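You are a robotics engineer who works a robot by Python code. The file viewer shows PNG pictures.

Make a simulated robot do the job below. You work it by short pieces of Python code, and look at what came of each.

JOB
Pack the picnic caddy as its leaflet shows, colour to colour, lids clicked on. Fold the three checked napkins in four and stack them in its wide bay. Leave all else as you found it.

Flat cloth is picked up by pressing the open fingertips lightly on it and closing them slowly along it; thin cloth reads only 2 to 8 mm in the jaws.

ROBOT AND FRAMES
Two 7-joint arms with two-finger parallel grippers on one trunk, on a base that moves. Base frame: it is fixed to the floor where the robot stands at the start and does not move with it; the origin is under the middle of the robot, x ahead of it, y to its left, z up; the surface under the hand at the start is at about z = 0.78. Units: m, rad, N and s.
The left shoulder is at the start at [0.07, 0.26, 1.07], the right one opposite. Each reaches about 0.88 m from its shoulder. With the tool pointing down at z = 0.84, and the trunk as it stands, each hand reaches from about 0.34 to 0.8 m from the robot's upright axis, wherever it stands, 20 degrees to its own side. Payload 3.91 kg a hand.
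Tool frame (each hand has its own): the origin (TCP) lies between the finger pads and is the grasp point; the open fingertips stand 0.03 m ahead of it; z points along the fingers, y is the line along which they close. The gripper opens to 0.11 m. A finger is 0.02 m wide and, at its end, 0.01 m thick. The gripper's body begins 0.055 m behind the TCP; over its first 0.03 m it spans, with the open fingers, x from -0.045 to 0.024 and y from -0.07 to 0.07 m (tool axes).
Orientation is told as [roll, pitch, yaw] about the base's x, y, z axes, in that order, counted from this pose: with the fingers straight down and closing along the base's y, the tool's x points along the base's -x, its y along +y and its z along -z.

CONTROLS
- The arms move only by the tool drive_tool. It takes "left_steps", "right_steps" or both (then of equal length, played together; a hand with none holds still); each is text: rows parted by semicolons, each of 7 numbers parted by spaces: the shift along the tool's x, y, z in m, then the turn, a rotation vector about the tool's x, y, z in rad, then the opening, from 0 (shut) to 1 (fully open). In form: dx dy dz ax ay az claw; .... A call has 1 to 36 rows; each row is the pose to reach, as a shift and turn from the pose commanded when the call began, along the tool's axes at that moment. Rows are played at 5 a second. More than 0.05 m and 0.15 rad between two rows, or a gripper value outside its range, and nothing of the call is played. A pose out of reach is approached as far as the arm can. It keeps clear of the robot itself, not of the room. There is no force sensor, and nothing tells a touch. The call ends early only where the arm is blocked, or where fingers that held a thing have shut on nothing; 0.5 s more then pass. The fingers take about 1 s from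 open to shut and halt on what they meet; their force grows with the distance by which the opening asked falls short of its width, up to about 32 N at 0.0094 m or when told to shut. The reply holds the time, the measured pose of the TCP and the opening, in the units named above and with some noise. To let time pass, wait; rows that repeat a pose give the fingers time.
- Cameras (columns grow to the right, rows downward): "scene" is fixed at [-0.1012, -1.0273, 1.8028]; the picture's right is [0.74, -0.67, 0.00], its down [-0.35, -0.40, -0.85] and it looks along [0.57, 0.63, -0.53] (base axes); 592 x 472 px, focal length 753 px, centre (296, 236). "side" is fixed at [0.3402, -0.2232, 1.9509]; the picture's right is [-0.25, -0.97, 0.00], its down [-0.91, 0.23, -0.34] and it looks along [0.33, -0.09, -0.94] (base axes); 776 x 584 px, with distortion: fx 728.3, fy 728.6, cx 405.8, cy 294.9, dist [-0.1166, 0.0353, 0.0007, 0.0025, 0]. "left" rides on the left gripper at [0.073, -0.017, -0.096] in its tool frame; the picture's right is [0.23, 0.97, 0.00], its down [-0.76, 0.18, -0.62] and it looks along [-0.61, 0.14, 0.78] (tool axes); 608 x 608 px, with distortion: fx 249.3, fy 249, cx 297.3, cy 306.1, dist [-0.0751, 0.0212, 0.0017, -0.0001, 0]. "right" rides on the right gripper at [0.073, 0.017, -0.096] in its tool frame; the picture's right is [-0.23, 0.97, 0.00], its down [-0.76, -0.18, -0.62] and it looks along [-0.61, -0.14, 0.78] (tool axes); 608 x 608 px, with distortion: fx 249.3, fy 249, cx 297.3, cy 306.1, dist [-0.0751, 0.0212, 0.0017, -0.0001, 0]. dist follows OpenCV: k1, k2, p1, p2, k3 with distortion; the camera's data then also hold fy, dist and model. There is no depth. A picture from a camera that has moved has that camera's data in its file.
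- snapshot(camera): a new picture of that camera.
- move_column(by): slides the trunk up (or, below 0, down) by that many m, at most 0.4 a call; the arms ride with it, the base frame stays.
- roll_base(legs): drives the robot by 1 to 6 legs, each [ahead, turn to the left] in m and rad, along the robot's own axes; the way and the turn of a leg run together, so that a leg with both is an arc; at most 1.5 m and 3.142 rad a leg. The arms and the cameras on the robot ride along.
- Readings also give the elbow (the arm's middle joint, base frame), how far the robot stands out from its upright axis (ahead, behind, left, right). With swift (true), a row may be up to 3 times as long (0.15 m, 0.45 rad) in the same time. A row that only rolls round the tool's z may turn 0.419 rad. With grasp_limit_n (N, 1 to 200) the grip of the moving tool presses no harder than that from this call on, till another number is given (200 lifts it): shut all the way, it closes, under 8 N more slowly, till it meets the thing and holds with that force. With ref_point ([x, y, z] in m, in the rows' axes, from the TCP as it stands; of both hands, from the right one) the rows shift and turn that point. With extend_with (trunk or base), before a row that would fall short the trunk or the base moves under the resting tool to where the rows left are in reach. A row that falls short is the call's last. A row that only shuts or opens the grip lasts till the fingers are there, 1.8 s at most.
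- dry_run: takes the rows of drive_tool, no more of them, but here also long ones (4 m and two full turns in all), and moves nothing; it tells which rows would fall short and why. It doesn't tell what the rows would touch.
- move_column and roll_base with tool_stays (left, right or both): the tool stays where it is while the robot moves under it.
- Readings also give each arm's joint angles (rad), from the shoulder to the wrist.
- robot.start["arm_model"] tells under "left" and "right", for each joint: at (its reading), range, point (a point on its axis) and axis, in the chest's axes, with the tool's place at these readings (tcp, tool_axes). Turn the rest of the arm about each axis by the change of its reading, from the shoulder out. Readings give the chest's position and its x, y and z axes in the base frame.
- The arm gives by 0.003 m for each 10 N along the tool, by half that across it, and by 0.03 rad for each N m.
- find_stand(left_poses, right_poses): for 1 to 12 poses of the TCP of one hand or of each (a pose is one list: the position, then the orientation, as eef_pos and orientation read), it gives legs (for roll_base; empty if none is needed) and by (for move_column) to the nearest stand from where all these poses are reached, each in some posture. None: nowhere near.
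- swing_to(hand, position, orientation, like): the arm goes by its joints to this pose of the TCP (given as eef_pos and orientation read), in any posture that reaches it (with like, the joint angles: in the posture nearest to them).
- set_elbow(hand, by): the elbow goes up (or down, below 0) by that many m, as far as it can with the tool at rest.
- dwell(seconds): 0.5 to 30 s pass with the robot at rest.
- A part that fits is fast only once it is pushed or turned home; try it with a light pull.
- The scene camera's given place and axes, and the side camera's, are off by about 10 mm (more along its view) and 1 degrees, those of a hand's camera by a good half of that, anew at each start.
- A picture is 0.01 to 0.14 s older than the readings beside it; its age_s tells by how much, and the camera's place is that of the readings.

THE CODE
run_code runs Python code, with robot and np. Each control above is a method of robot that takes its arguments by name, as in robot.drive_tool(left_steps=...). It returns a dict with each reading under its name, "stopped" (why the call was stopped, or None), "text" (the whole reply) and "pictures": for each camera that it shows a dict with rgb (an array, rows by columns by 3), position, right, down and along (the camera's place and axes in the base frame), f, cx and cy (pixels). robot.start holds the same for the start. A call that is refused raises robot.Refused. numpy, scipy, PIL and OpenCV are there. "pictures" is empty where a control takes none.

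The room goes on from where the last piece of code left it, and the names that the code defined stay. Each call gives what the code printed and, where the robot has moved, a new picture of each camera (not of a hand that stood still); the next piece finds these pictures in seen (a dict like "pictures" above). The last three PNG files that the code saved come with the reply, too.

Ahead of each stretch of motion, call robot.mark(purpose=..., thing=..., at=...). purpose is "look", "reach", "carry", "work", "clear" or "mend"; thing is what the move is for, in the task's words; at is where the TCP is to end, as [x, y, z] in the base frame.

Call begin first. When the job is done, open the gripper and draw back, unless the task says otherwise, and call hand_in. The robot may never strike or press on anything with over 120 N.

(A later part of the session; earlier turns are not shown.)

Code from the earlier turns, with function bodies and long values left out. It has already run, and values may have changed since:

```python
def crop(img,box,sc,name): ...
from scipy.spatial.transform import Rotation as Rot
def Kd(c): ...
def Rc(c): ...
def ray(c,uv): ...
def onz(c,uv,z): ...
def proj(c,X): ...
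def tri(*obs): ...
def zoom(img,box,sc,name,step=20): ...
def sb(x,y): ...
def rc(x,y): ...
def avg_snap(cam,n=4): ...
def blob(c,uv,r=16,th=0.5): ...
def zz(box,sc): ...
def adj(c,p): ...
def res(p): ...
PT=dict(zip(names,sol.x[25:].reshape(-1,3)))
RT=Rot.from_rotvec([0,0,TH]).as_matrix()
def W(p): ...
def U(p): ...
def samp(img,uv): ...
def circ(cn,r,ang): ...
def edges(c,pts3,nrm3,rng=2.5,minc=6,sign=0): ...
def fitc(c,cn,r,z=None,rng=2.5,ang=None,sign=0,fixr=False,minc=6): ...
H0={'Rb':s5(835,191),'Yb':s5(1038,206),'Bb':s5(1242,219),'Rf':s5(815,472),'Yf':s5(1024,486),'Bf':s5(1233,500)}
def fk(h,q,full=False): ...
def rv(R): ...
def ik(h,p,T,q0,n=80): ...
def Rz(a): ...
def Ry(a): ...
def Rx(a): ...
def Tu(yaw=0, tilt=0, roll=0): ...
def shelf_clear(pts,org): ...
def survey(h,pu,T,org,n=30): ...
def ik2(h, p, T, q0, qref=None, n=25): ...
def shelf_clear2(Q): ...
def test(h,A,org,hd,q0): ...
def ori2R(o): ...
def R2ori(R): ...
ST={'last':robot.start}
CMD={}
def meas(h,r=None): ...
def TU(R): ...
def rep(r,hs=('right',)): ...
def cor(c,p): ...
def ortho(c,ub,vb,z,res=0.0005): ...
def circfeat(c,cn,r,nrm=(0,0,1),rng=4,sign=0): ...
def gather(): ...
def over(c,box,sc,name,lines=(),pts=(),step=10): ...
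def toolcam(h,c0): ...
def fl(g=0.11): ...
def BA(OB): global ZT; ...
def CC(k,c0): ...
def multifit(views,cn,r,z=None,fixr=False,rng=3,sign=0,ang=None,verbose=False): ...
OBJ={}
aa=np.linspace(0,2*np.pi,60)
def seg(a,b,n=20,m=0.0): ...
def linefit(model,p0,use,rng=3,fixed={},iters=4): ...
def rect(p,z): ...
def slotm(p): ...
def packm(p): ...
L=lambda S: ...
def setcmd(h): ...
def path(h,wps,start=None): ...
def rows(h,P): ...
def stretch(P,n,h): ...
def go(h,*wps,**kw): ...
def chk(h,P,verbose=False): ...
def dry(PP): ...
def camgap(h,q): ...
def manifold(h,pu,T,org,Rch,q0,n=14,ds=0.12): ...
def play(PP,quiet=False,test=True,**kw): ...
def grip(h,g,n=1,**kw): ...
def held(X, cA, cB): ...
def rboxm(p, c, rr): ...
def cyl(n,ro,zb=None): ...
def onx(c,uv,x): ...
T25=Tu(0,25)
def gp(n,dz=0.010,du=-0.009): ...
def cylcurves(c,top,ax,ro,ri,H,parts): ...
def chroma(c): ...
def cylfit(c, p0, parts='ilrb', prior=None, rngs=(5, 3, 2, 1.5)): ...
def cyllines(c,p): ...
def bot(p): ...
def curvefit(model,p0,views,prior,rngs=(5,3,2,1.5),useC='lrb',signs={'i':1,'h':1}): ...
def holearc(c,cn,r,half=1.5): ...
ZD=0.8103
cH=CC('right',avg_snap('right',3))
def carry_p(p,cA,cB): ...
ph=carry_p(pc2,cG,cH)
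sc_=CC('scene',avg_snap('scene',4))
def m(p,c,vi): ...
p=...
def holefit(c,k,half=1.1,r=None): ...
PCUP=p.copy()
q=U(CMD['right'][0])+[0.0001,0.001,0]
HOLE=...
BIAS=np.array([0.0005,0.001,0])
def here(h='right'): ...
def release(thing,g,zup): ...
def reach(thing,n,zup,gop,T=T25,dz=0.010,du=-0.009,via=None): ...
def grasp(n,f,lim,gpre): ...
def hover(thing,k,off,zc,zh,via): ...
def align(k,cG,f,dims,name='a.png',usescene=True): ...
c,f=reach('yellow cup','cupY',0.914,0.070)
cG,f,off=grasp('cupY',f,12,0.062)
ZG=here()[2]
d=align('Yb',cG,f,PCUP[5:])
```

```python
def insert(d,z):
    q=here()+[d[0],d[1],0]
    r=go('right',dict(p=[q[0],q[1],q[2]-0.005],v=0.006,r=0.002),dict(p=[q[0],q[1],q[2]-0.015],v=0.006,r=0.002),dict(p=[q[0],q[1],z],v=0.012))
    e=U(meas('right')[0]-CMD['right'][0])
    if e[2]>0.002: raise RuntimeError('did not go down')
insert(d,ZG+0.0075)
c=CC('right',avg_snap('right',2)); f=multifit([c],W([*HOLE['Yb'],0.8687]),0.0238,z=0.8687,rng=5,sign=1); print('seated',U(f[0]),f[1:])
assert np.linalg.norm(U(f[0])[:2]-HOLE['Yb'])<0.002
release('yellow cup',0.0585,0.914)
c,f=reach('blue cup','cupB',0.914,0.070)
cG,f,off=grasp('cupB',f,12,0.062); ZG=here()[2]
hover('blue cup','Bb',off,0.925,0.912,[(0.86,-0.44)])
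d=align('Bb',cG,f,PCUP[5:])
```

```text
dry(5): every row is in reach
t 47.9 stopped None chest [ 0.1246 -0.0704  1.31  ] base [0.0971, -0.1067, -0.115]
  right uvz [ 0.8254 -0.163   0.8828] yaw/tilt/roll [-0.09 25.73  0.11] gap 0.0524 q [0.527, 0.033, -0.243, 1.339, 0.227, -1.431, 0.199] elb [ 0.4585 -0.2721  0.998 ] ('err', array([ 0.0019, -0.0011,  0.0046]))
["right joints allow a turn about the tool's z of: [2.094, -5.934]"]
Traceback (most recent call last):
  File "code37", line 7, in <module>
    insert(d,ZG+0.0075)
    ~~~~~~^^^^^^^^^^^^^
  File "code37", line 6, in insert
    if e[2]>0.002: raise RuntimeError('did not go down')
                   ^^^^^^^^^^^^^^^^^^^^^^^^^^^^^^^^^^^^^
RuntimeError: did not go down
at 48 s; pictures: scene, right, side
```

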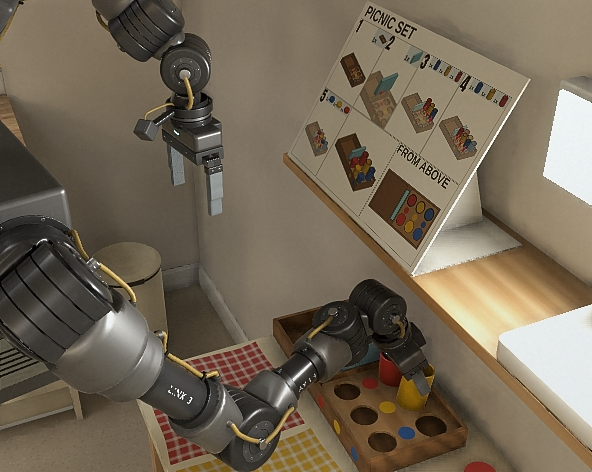

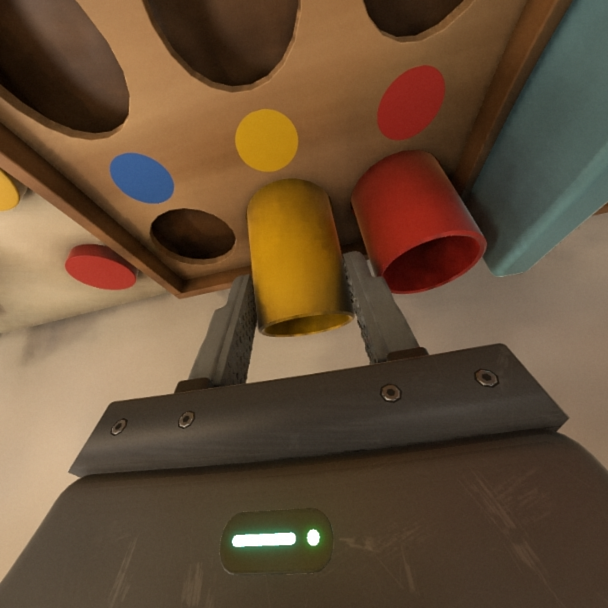

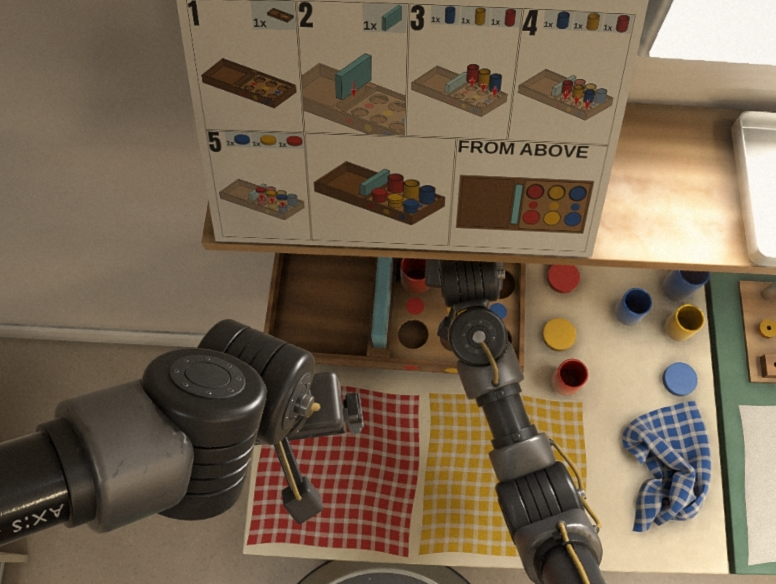

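```python
cH=CC('right',avg_snap('right',3)); sc_=CC('scene',avg_snap('scene',4))
dims=PCUP[5:]
best=None
for lean in (0.08,0.14,0.2):
  for zt in (0.882,0.888):
    p0=np.r_[0.832+lean*0.078,-0.163,zt,lean,0,dims]
    p,e=curvefit(m,p0,[cH,sc_],{5:(dims[0],0.0001),6:(dims[1],0.0001),7:(dims[2],0.0002)},(6,4,2.5,1.5),useC='')
    sc=sum(v[0]*(v[1]<0.35) for v in e.values()); print(p,bot(p),sc)
    if best is None or sc>best[0]: best=(sc,p,e)
p=best[1]; print(best[2]); hp,e2=holefit(cH,'Bb',1.4); print(hp,holefit(cH,'Yf',3.1))
over(cH,(200,130,420,360),5,'a.png',cyllines(cH,p)+[circ(W([*HOLE['Yb'],ZD]),0.0276,aa)])
over(sc_,(380,350,450,425),11,'b.png',cyllines(sc_,p)+[circ(W([*HOLE['Yb'],ZD]),0.0276,aa)])
zoom(cH['rgb'],(220,150,370,260),8,'c.png',10)
```

```text
[ 0.8452 -0.1628  0.8839  0.1641  0.0019  0.0272  0.0238  0.0786] [ 0.8324 -0.163   0.8063] 173
[ 0.8451 -0.1628  0.8839  0.1642  0.0018  0.0272  0.0238  0.0786] [ 0.8324 -0.163   0.8063] 173
[ 0.8466 -0.163   0.8826  0.1891 -0.001   0.0272  0.0238  0.0783] [ 0.832  -0.163   0.8057] 165
[ 0.8451 -0.1628  0.8839  0.1642  0.0018  0.0272  0.0238  0.0786] [ 0.8324 -0.163   0.8063] 173
[ 0.8451 -0.1628  0.8839  0.1642  0.0017  0.0272  0.0238  0.0786] [ 0.8324 -0.1629  0.8063] 173
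[ 0.8451 -0.1628  0.8839  0.1642  0.0018  0.0272  0.0238  0.0786] [ 0.8324 -0.163   0.8063] 173
{(0, 'i'): (50, 0.17), (0, 'b'): (35, 0.52), (0, 'l'): (30, 0.13), (0, 'r'): (28, 0.18), (1, 'b'): (34, 0.23), (1, 'l'): (15, 0.29), (1, 'r'): (16, 0.11)}
[ 0.8328 -0.2307] (array([ 0.7361, -0.1622]), {(0, 'h'): (18, 0.26)})
at 48 s; pictures: a.png, b.png, c.png
```

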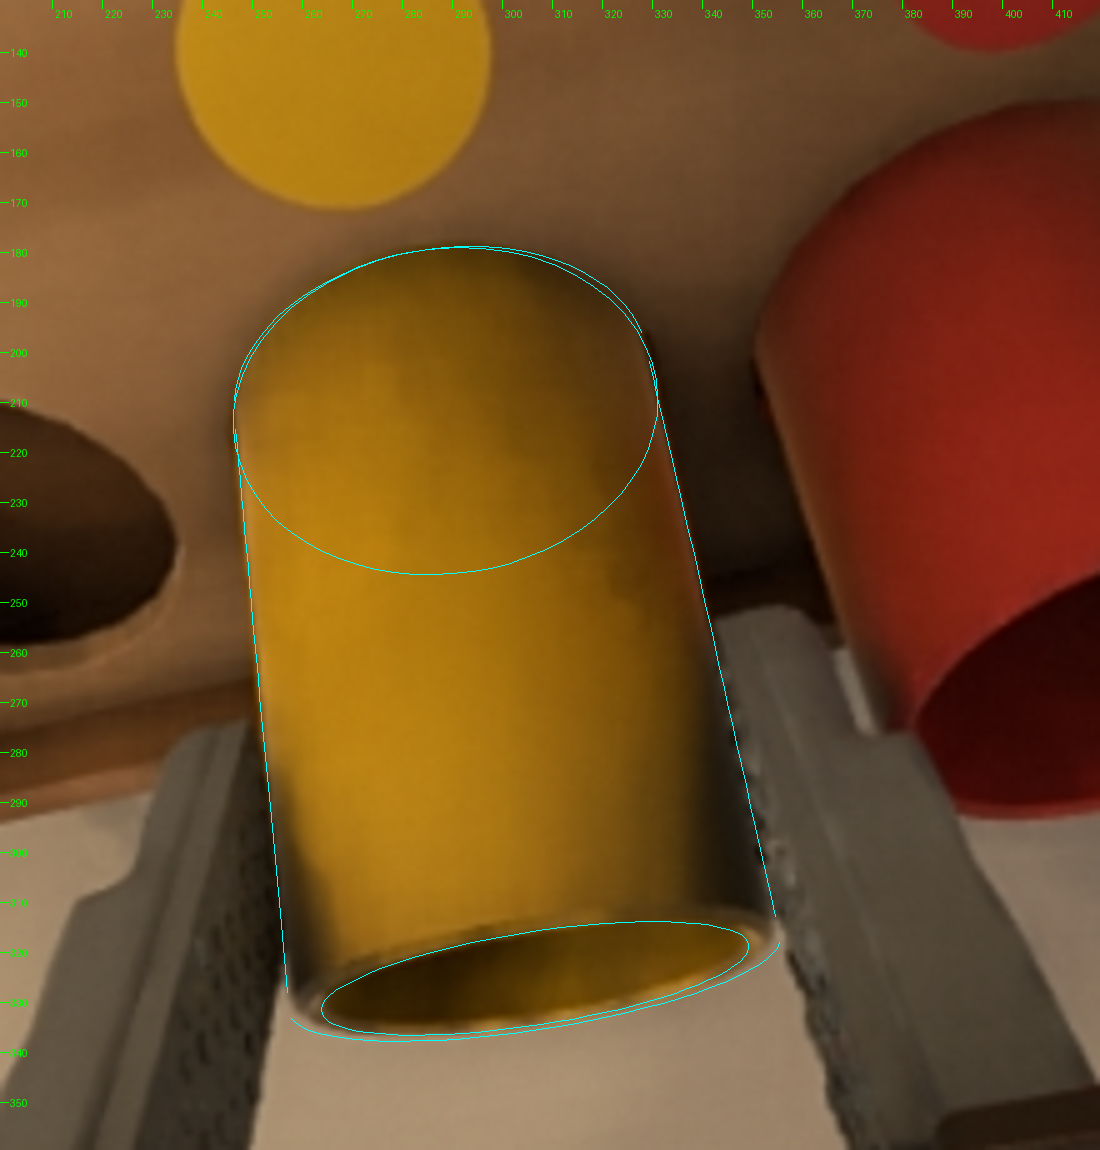

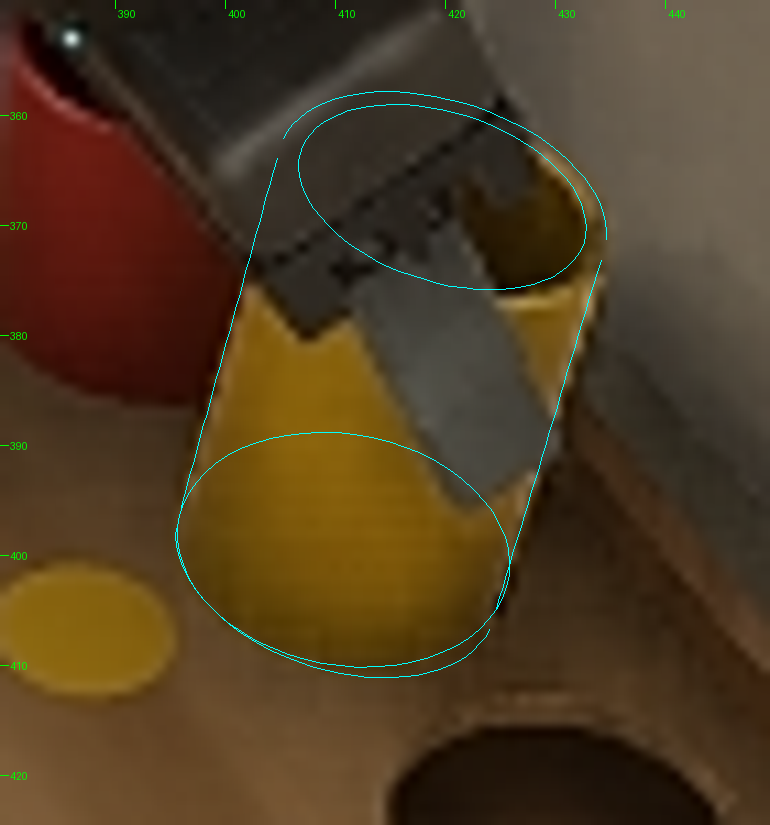

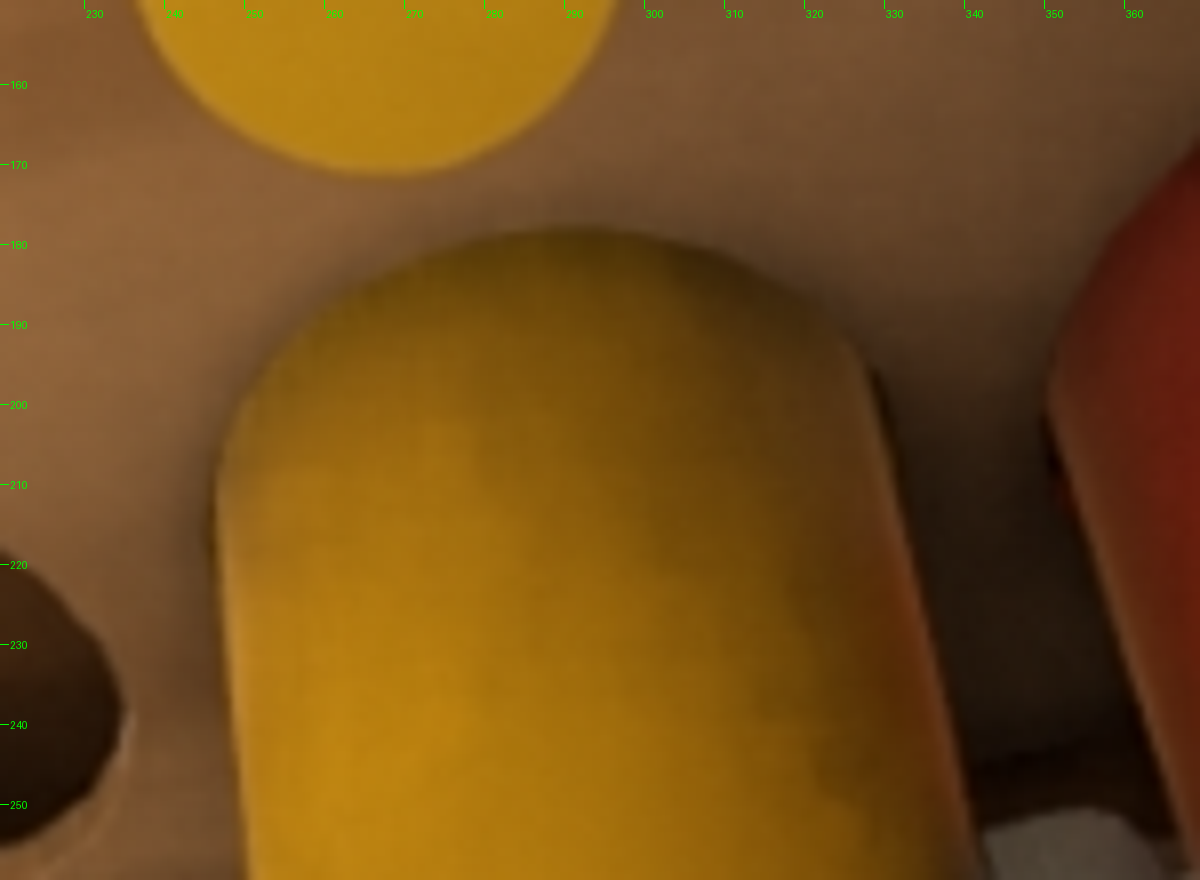

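```python
def pose_for(p,top_t,lean_t=(0,0)):
    pm,Rm=meas('right'); a=W([p[3],p[4],1]); a/=np.linalg.norm(a); b=W([lean_t[0],lean_t[1],1]); b/=np.linalg.norm(b)
    w=np.cross(a,b); Rd=Rot.from_rotvec(w/np.linalg.norm(w)*np.arcsin(np.linalg.norm(w))).as_matrix()
    return U(W(top_t)+Rd@(pm-W(p[:3]))),RT.T@Rd@Rm
pt,Tt=pose_for(p,[0.8337,-0.163,0.8915]); pt+=[0.0002,0.0009,0]; print(pt,TU(RT@Tt))
Tt=Tu(0,TU(RT@Tt)[1]+0.15)
robot.mark(purpose='mend',thing='yellow cup',at=W(pt).tolist())
cA=cH; pA=p.copy()
go('right',dict(p=U(meas('right')[0])+[0,0.0009,0.0015],v=0.006,r=0.001),dict(p=pt,T=Tt,v=0.004,n=5))
cH=CC('right',avg_snap('right',3)); sc_=CC('scene',avg_snap('scene',4))
ph=carry_p(pA,cA,cH)
p,e=curvefit(m,ph,[cH,sc_],{5:(dims[0],0.0001),6:(dims[1],0.0001),7:(dims[2],0.0002)},(4,2.5,1.5),useC=''); print(ph,p,bot(p),e)
over(cH,(200,130,420,360),5,'a.png',cyllines(cH,p)+[circ(W([*HOLE['Yb'],ZD]),0.0276,aa)])
zoom(cH['rgb'],(220,130,370,240),8,'c.png',10)
```

```text
[ 0.8146 -0.1623  0.8873] [-0.16 35.05  0.26]
dry(5): every row is in reach
t 50.0 stopped None chest [ 0.1247 -0.0705  1.3103] base [0.0971, -0.1067, -0.115]
  right uvz [ 0.8141 -0.1633  0.8875] yaw/tilt/roll [-0.37 35.01  0.17] gap 0.0524 q [0.442, 0.082, -0.353, 1.468, 0.358, -1.314, 0.188] elb [ 0.4338 -0.2929  0.981 ] ('err', array([-0.0005, -0.001 ,  0.0002]))
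["right joints allow a turn about the tool's z of: [1.396, -5.934]"]
[ 0.8335 -0.1632  0.8916  0.0002  0.0008  0.0272  0.0238  0.0786] [ 0.833  -0.1632  0.8917 -0.0092  0.0014  0.0271  0.0238  0.0798] [ 0.8337 -0.1633  0.8119] {(0, 'i'): (45, 0.25), (0, 'b'): (36, 0.3), (0, 'l'): (29, 0.13), (0, 'r'): (27, 0.22), (1, 'b'): (31, 0.37), (1, 'l'): (16, 0.2), (1, 'r'): (12, 0.12)}
at 50 s; pictures: scene, right, side, a.png, c.png
```

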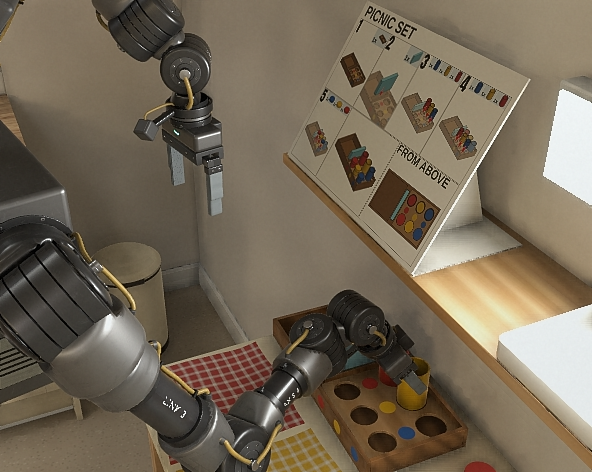

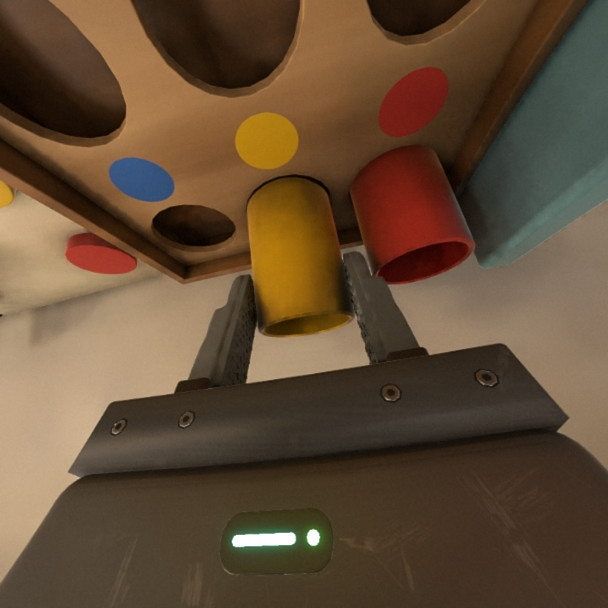

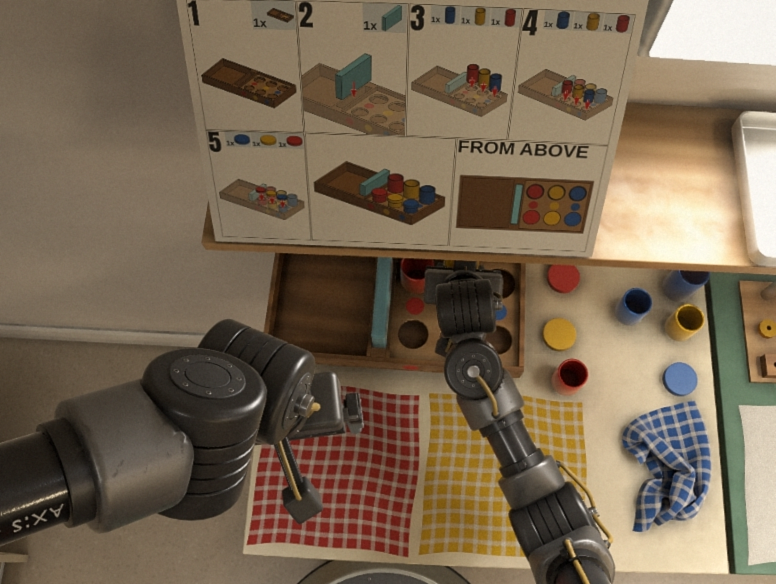

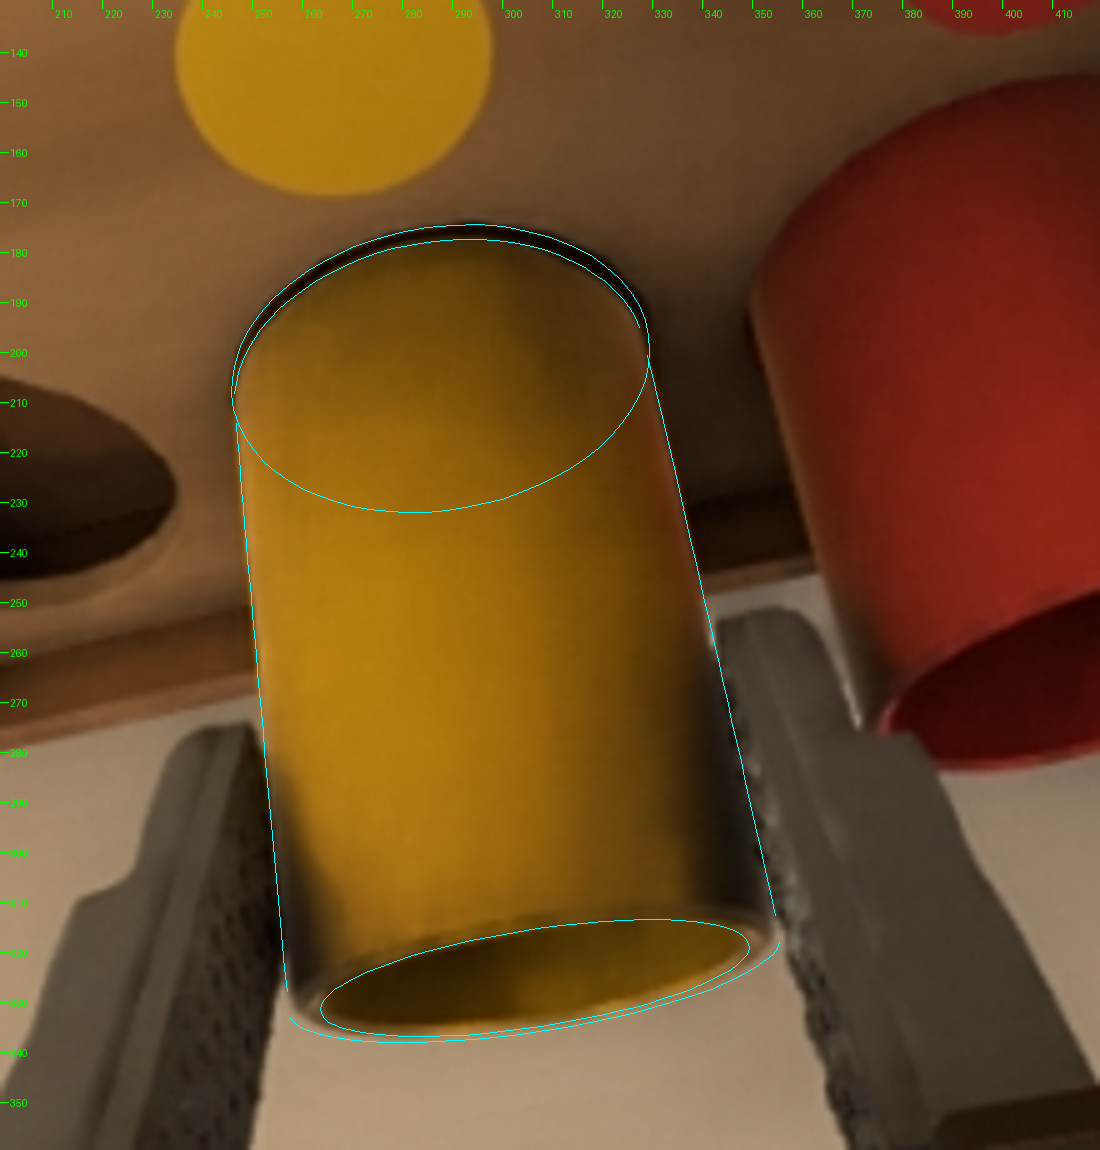

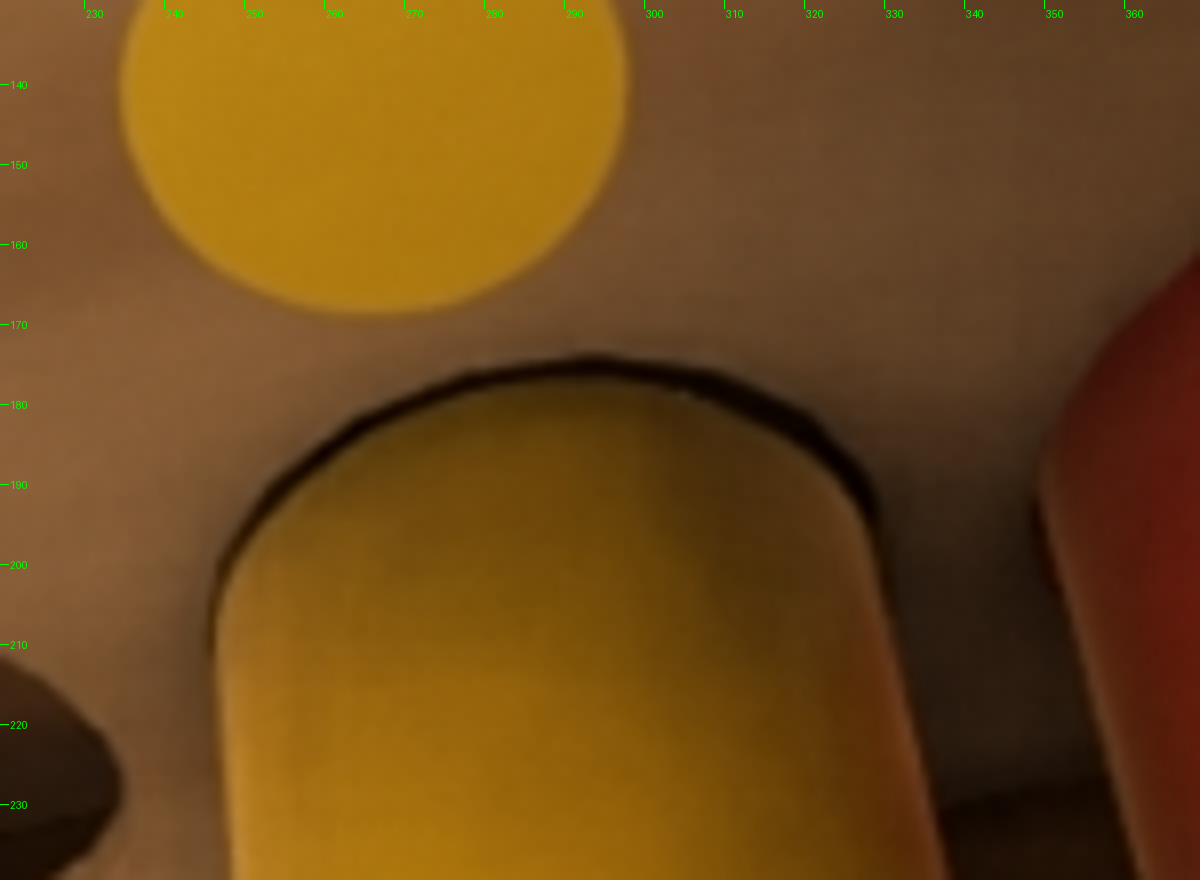

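```python
def zerr(): return U(meas('right')[0]-CMD['right'][0])[2]
q=here()+[0.0002,0.0003,0]
go('right',dict(p=q-[0,0,0.006],v=0.002))
c=CC('right',avg_snap('right',2)); p_,e=curvefit(m,carry_p(p,cH,c),[c],{5:(dims[0],0.0001),6:(dims[1],0.0001),7:(dims[2],0.0002)},(2.5,1.5),useC='') ; print(p_,e)
if zerr()<0.0012:
    go('right',dict(p=q-[0,0,0.0228],v=0.006))
```

```text
dry(4): every row is in reach
t 51.4 stopped None chest [ 0.1248 -0.0704  1.3103] base [0.0971, -0.1067, -0.115]
  right uvz [ 0.8142 -0.1629  0.8812] yaw/tilt/roll [-0.37 34.89  0.11] gap 0.0524 q [0.438, 0.077, -0.347, 1.452, 0.353, -1.299, 0.188] elb [ 0.4322 -0.2914  0.98  ] ('err', array([-0.0006, -0.0008, -0.0001]))
["right joints allow a turn about the tool's z of: [1.396, -5.934]"]
[ 0.8331 -0.1627  0.8852 -0.0068  0.0033  0.0272  0.0238  0.0785] {(0, 'i'): (45, 0.27), (0, 'b'): (16, 0.91), (0, 'l'): (29, 0.14), (0, 'r'): (26, 0.14)}
dry(3): every row is in reach
t 52.5 stopped None chest [ 0.1243 -0.0704  1.3104] base [0.0971, -0.1067, -0.115]
  right uvz [ 0.8143 -0.1628  0.8655] yaw/tilt/roll [-0.26 35.29  0.  ] gap 0.0524 q [0.424, 0.068, -0.339, 1.412, 0.342, -1.243, 0.194] elb [ 0.4275 -0.2898  0.978 ] ('err', array([-0.0005, -0.0008,  0.001 ]))
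["right joints allow a turn about the tool's z of: [1.222, -5.934]"]
at 53 s; pictures: scene, right, side
```

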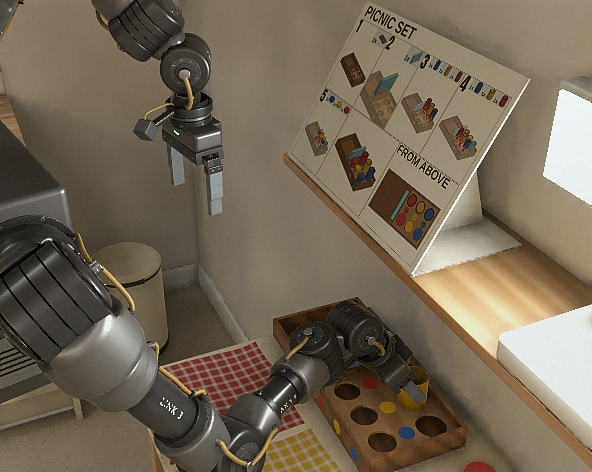

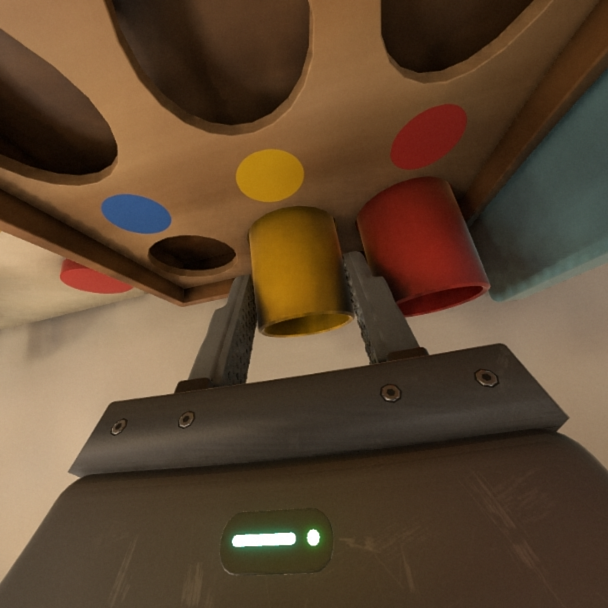

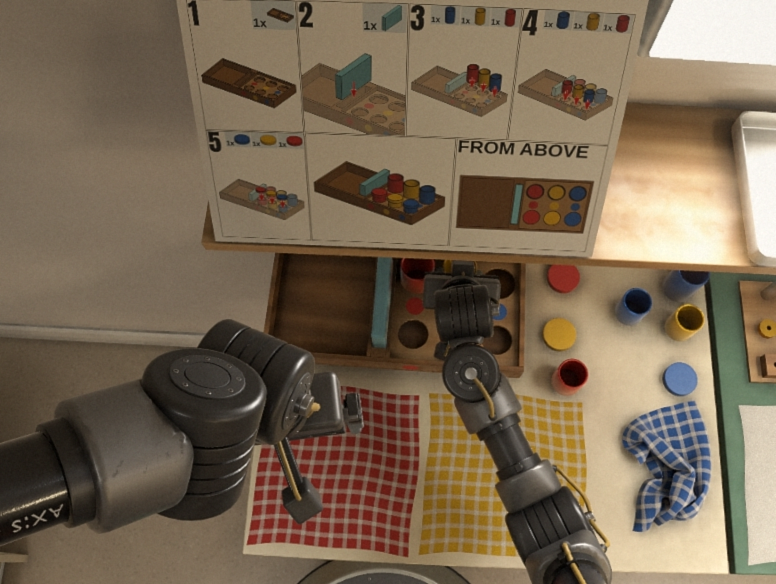

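```python
release('yellow cup',0.0575,0.914)
p=here(); g=gp('cupB')+BIAS
robot.mark(purpose='reach',thing='blue cup',at=W(g).tolist())
P_=path('right',[dict(p=(p[0]-0.015,p[1],0.89),r=0.01,v=0.02),dict(p=(p[0]-0.012,p[1]-0.003,0.92),r=0.01,v=0.025),dict(p=(g[0]-0.003,g[1],0.916),T=T25,g=0.07,r=0.02),dict(p=g,v=0.018)])
chk('right',P_); play({'right':P_})
c=CC('right',avg_snap('right',3)); n='cupB'
f=multifit([c],*OBJ[n],z=OBJ[n][0][2],rng=5,sign=1); print(n,'seen',U(f[0]),f[1:],'rel',U(f[0]-meas('right')[0]))
cG,f,off=grasp('cupB',f,14,0.062); ZG=here()[2]
hover('blue cup','Bb',off+[-0.0003,-0.0005,0],0.925,ZG+0.0335,[(0.86,-0.44)])
d=align('Bb',cG,f,PCUP[5:])
```

```text
["right joints allow a turn about the tool's z of: [1.222, -5.934]"]
rows 15 bad [] margin 0.48 shelf 0.033 elbow z 0.97
dry(15): every row is in reach
t 57.3 stopped None chest [ 0.1247 -0.0707  1.3103] base [0.0971, -0.1067, -0.115]
  right uvz [ 0.8473 -0.5461  0.87  ] yaw/tilt/roll [-0.09 24.81  0.11] gap 0.0699 q [0.632, 0.302, 0.709, 1.016, -0.101, -1.312, -0.469] elb [ 0.4967 -0.3932  1.0381] ('err', array([-0.0018, -0.0013, -0.0007]))
["right joints allow a turn about the tool's z of: [5.934, -5.236]"]
cupB seen [ 0.8583 -0.5437  0.8607] (np.float64(0.025649937601342147), [55], 0.17) rel [ 0.011   0.0024 -0.0093]
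["right joints allow a turn about the tool's z of: [5.934, -5.236]"]
["right joints allow a turn about the tool's z of: [5.934, -5.236]"]
gap 0.053
held [ 0.8582 -0.5436  0.8607] (np.float64(0.02560417616253691), [53], 0.17) off [ 0.01    0.0001 -0.0098]
rows 12 bad [] margin 0.43 shelf 0.024 elbow z 0.99
dry(12): every row is in reach
t 62.3 stopped None chest [ 0.1248 -0.0706  1.3103] base [0.0971, -0.1067, -0.115]
  right uvz [ 0.8229 -0.2304  0.904 ] yaw/tilt/roll [-0.09 24.69  0.17] gap 0.053 q [0.492, 0.07, -0.072, 1.457, 0.194, -1.525, 0.061] elb [ 0.4518 -0.2933  0.992 ] ('err', array([-0.0007, -0.0005, -0.0002]))
["right joints allow a turn about the tool's z of: [3.316, -5.76]"]
pred [ 0.8329 -0.2303  0.8944  0.0001  0.0006] fit [ 0.8315 -0.2302  0.894  -0.0007  0.0014  0.0272  0.0239  0.0786] bottom [ 0.8315 -0.2303  0.8154] {(0, 'i'): (50, 0.14), (0, 'b'): (36, 0.05), (0, 'l'): (30, 0.09), (0, 'r'): (28, 0.14), (1, 'b'): (21, 0.42), (1, 'l'): (14, 0.16), (1, 'r'): (16, 0.12)}
hole [ 0.8328 -0.2306] {(0, 'h'): (40, 0.22)} corr [ 0.0013 -0.0003] by pred [-0.0001 -0.0003]
at 62 s; pictures: scene, right, side, a.png
```

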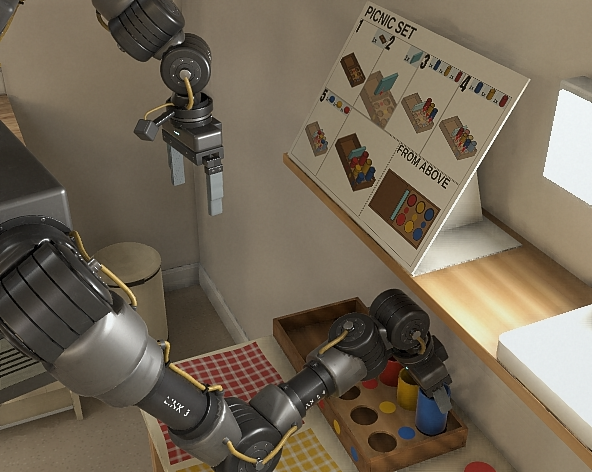

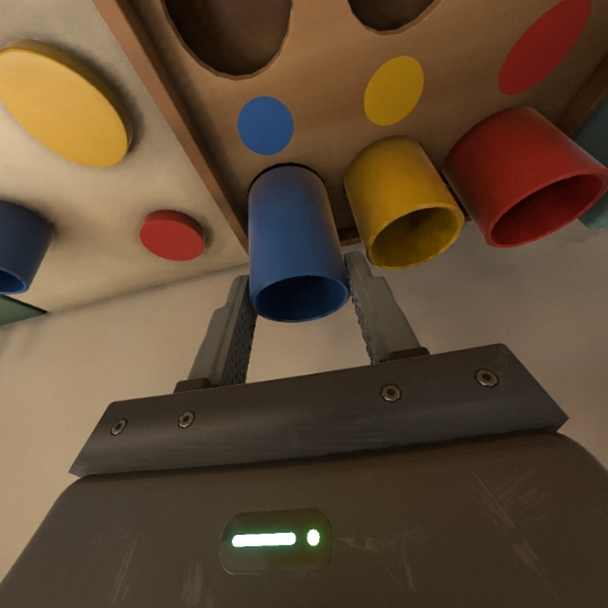

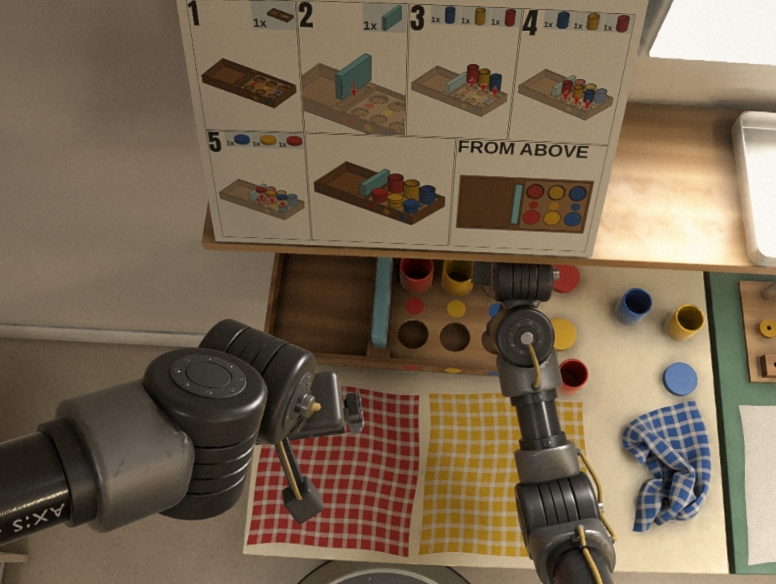

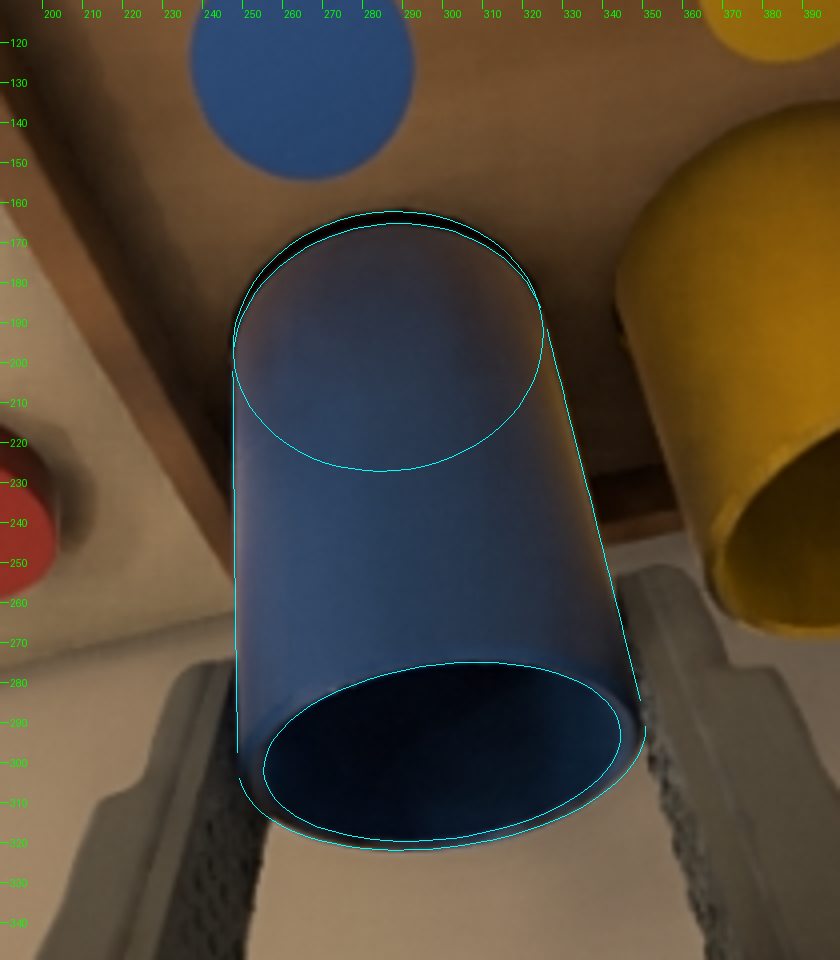

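```python
def insert(d,z,first=0.009):
    q=here()+[d[0],d[1],0]; z0=zerr()
    go('right',dict(p=q-[0,0,0.0015],v=0.003,r=0.0005),dict(p=q-[0,0,first],v=0.003))
    if zerr()-z0>0.001: raise RuntimeError('caught at the rim')
    go('right',dict(p=[q[0],q[1],z],v=0.008))
    if zerr()>0.0022: raise RuntimeError('did not go down')
insert([0.0016,-0.0002],ZG+0.0075)
```

```text
dry(4): every row is in reach
t 63.8 stopped None chest [ 0.1247 -0.0704  1.3103] base [0.0971, -0.1067, -0.115]
  right uvz [ 0.8244 -0.2309  0.8955] yaw/tilt/roll [-0.09 24.69  0.11] gap 0.053 q [0.489, 0.065, -0.065, 1.433, 0.188, -1.497, 0.058] elb [ 0.4502 -0.2917  0.991 ] ('err', array([-0.0007, -0.0009,  0.0003]))
["right joints allow a turn about the tool's z of: [2.967, -5.76]"]
dry(3): every row is in reach
t 64.8 stopped None chest [ 0.1245 -0.0704  1.3103] base [0.0971, -0.1067, -0.115]
  right uvz [ 0.8249 -0.2308  0.8785] yaw/tilt/roll [-0.09 24.69  0.11] gap 0.053 q [0.48, 0.058, -0.054, 1.391, 0.183, -1.447, 0.054] elb [ 0.4474 -0.2895  0.989 ] ('err', array([-0.0002, -0.0007,  0.0003]))
["right joints allow a turn about the tool's z of: [2.618, -5.76]"]
at 65 s; pictures: scene, right, side
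```

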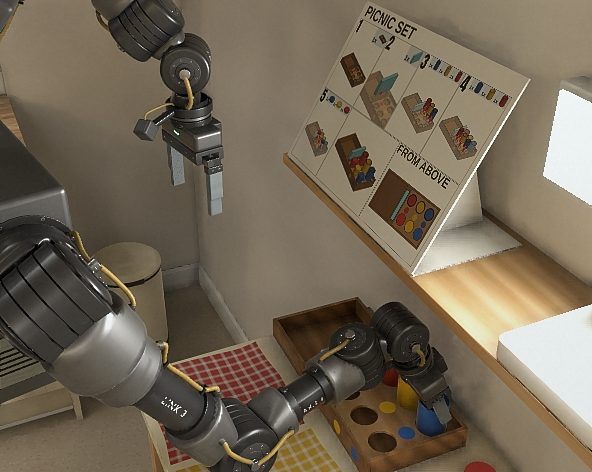

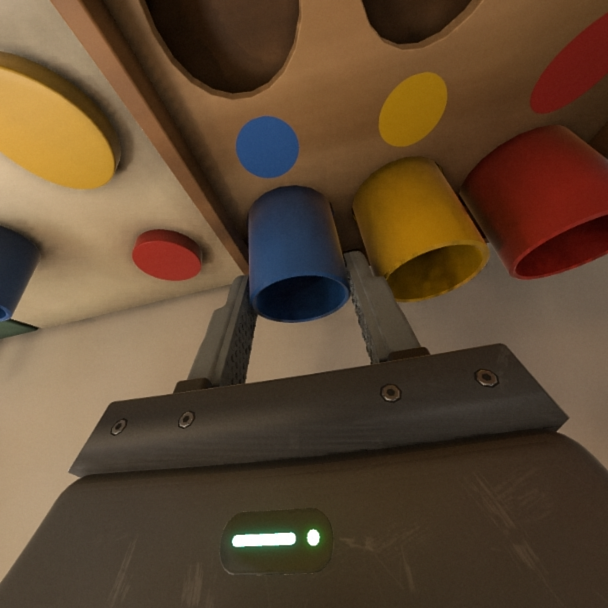

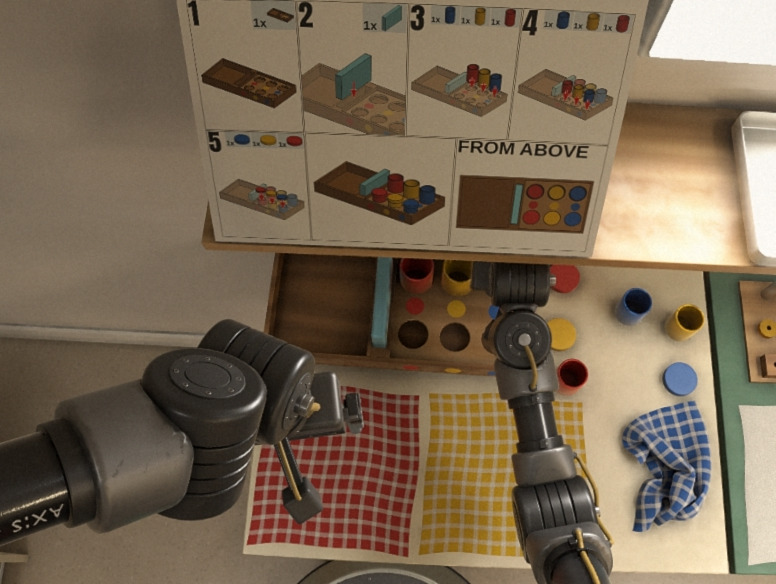

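```python
r=ST['last']; Rch=Rot.from_matrix(np.array(r['chest axes']).T).as_matrix(); o=np.array(r['chest position'])
for k in ('Rf','Bf'):
  for yaw,tilt in ((50,25),(50,15),(60,10),(70,5),(90,0)):
    for z in (0.89,):
        M=manifold('right',(HOLE[k][0],HOLE[k][1],z),Tu(yaw,tilt),o,Rch,[0.5,0.1,-0.3,1.5,0.3,-1.6,-0.5*yaw/50])
        print(k,yaw,tilt,' | '.join('%s %.3f'%(q.round(1),camgap('right',q)[1]) for q in M[::max(1,len(M)//2-1)]))
release('blue cup',0.0585,0.914)
c,f=reach('red pot','potR',0.914,0.066,via=[dict(p=(0.76,-0.29,0.914),r=0.03)])
pA,e=cylfit(c,np.r_[U(f[0]),0,0,0.024,f[1],0.0547],'ilrb',{2:(0.8368,1e-5),3:(0,1e-4),4:(0,1e-4),5:(0.024,1),6:(0.0208,1),7:(0.055,1)}); print(pA,e)
pA,e=curvefit(m,pA,[c],{2:(0.8368,1e-5),3:(0,1e-4),4:(0,1e-4)},(2.5,1.5),useC=''); print(pA,e)
over(c,(190,130,400,350),4,'a.png',cyllines(c,pA))
```

```text
Rf 50 25 [ 0.5 -0.2 -0.1  1.4  1.4 -1.6 -1.9] 0.136 | [ 0.4 -0.3  0.1  1.6  0.2 -1.6 -0.9] 0.104 | [ 0.5 -0.3  0.4  1.5 -1.  -1.6  0. ] 0.093
Rf 50 15 [ 0.6 -0.1 -0.5  1.3  1.4 -1.8 -1.6] 0.108 | [ 0.4 -0.1 -0.1  1.5  0.3 -1.7 -0.8] 0.091 | [ 0.5 -0.2  0.3  1.4 -0.9 -1.8  0.1] 0.082
Rf 60 10 [ 0.7 -0.1 -0.6  1.2  1.4 -1.9 -1.7] 0.107 | [ 0.5 -0.1 -0.1  1.4  0.2 -1.8 -0.9] 0.090 | [ 0.6 -0.3  0.3  1.3 -1.  -1.9 -0.1] 0.074
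Rf 70 5 [ 0.7 -0.  -0.6  1.1  1.4 -2.  -1.8] 0.109 | [ 0.5 -0.1 -0.2  1.4  0.2 -1.9 -1. ] 0.091 | [ 0.6 -0.2  0.3  1.2 -1.  -1.9 -0.2] 0.069
Rf 90 0 [ 0.7 -0.  -0.6  1.1  1.2 -2.  -2. ] 0.123 | [ 0.6 -0.1 -0.2  1.3  0.1 -1.9 -1.2] 0.098 | [ 0.7 -0.2  0.3  1.1 -1.1 -2.  -0.4] 0.065
Bf 50 25 [ 0.5  0.  -0.1  1.6  1.4 -1.9 -1.9] 0.122 | [ 0.4 -0.2  0.4  1.7  0.2 -1.8 -1.2] 0.106 | [ 0.6 -0.3  1.   1.6 -1.1 -1.8 -0.5] 0.078
Bf 50 15 [ 0.5  0.2 -0.3  1.5  1.3 -2.  -1.7] 0.102 | [ 0.4 -0.1  0.2  1.6  0.1 -1.8 -1. ] 0.091 | [ 0.6 -0.3  0.8  1.5 -1.1 -1.9 -0.3] 0.068
Bf 60 10 [ 0.5  0.1 -0.3  1.5  1.  -2.  -1.6] 0.105 | [ 0.4 -0.1  0.2  1.6  0.1 -1.9 -1.1] 0.092 | [ 0.5 -0.2  0.6  1.5 -0.9 -2.  -0.5] 0.069
Bf 70 5 [ 0.5  0.1 -0.2  1.5  0.7 -2.  -1.5] 0.107 | [ 0.5 -0.   0.1  1.5  0.1 -1.9 -1.2] 0.093 | [ 0.5 -0.1  0.4  1.5 -0.6 -2.  -0.8] 0.075
Bf 90 0 [ 0.5  0.1 -0.2  1.5  0.4 -2.  -1.7] 0.114 | [ 0.5  0.  -0.   1.5  0.1 -2.  -1.5] 0.106 | [ 0.5 -0.   0.2  1.5 -0.3 -2.  -1.2] 0.095
["right joints allow a turn about the tool's z of: [2.618, -5.76]"]
rows 11 bad [] margin 0.28 shelf 0.032 elbow z 0.93
dry(11): every row is in reach
t 68.6 stopped None chest [ 0.1248 -0.0702  1.3097] base [0.0971, -0.1067, -0.115]
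  right uvz [ 0.6701 -0.3478  0.8465] yaw/tilt/roll [ 0.14 24.92 -0.  ] gap 0.066 q [0.066, -0.047, 0.319, 1.906, 0.215, -1.522, -0.346] elb [ 0.2975 -0.292   0.934 ] ('err', array([-0.001 , -0.0004, -0.0002]))
["right joints allow a turn about the tool's z of: [4.189, -3.84]"]
potR seen [ 0.6784 -0.348   0.8367] (np.float64(0.020595278873726166), [72], 0.11) rel [ 0.0083 -0.0003 -0.0098]
[ 0.6783 -0.348   0.8368  0.      0.      0.0231  0.0206  0.0542] {(0, 'i'): (71, 0.11), (0, 'b'): (34, 0.15), (0, 'l'): (30, 0.28), (0, 'r'): (22, 0.38)}
[ 0.6783 -0.3479  0.8368  0.     -0.      0.0235  0.0206  0.0538] {(0, 'i'): (71, 0.12), (0, 'b'): (31, 0.11), (0, 'l'): (24, 0.39), (0, 'r'): (29, 0.29)}
at 69 s; pictures: scene, right, side, a.png
```

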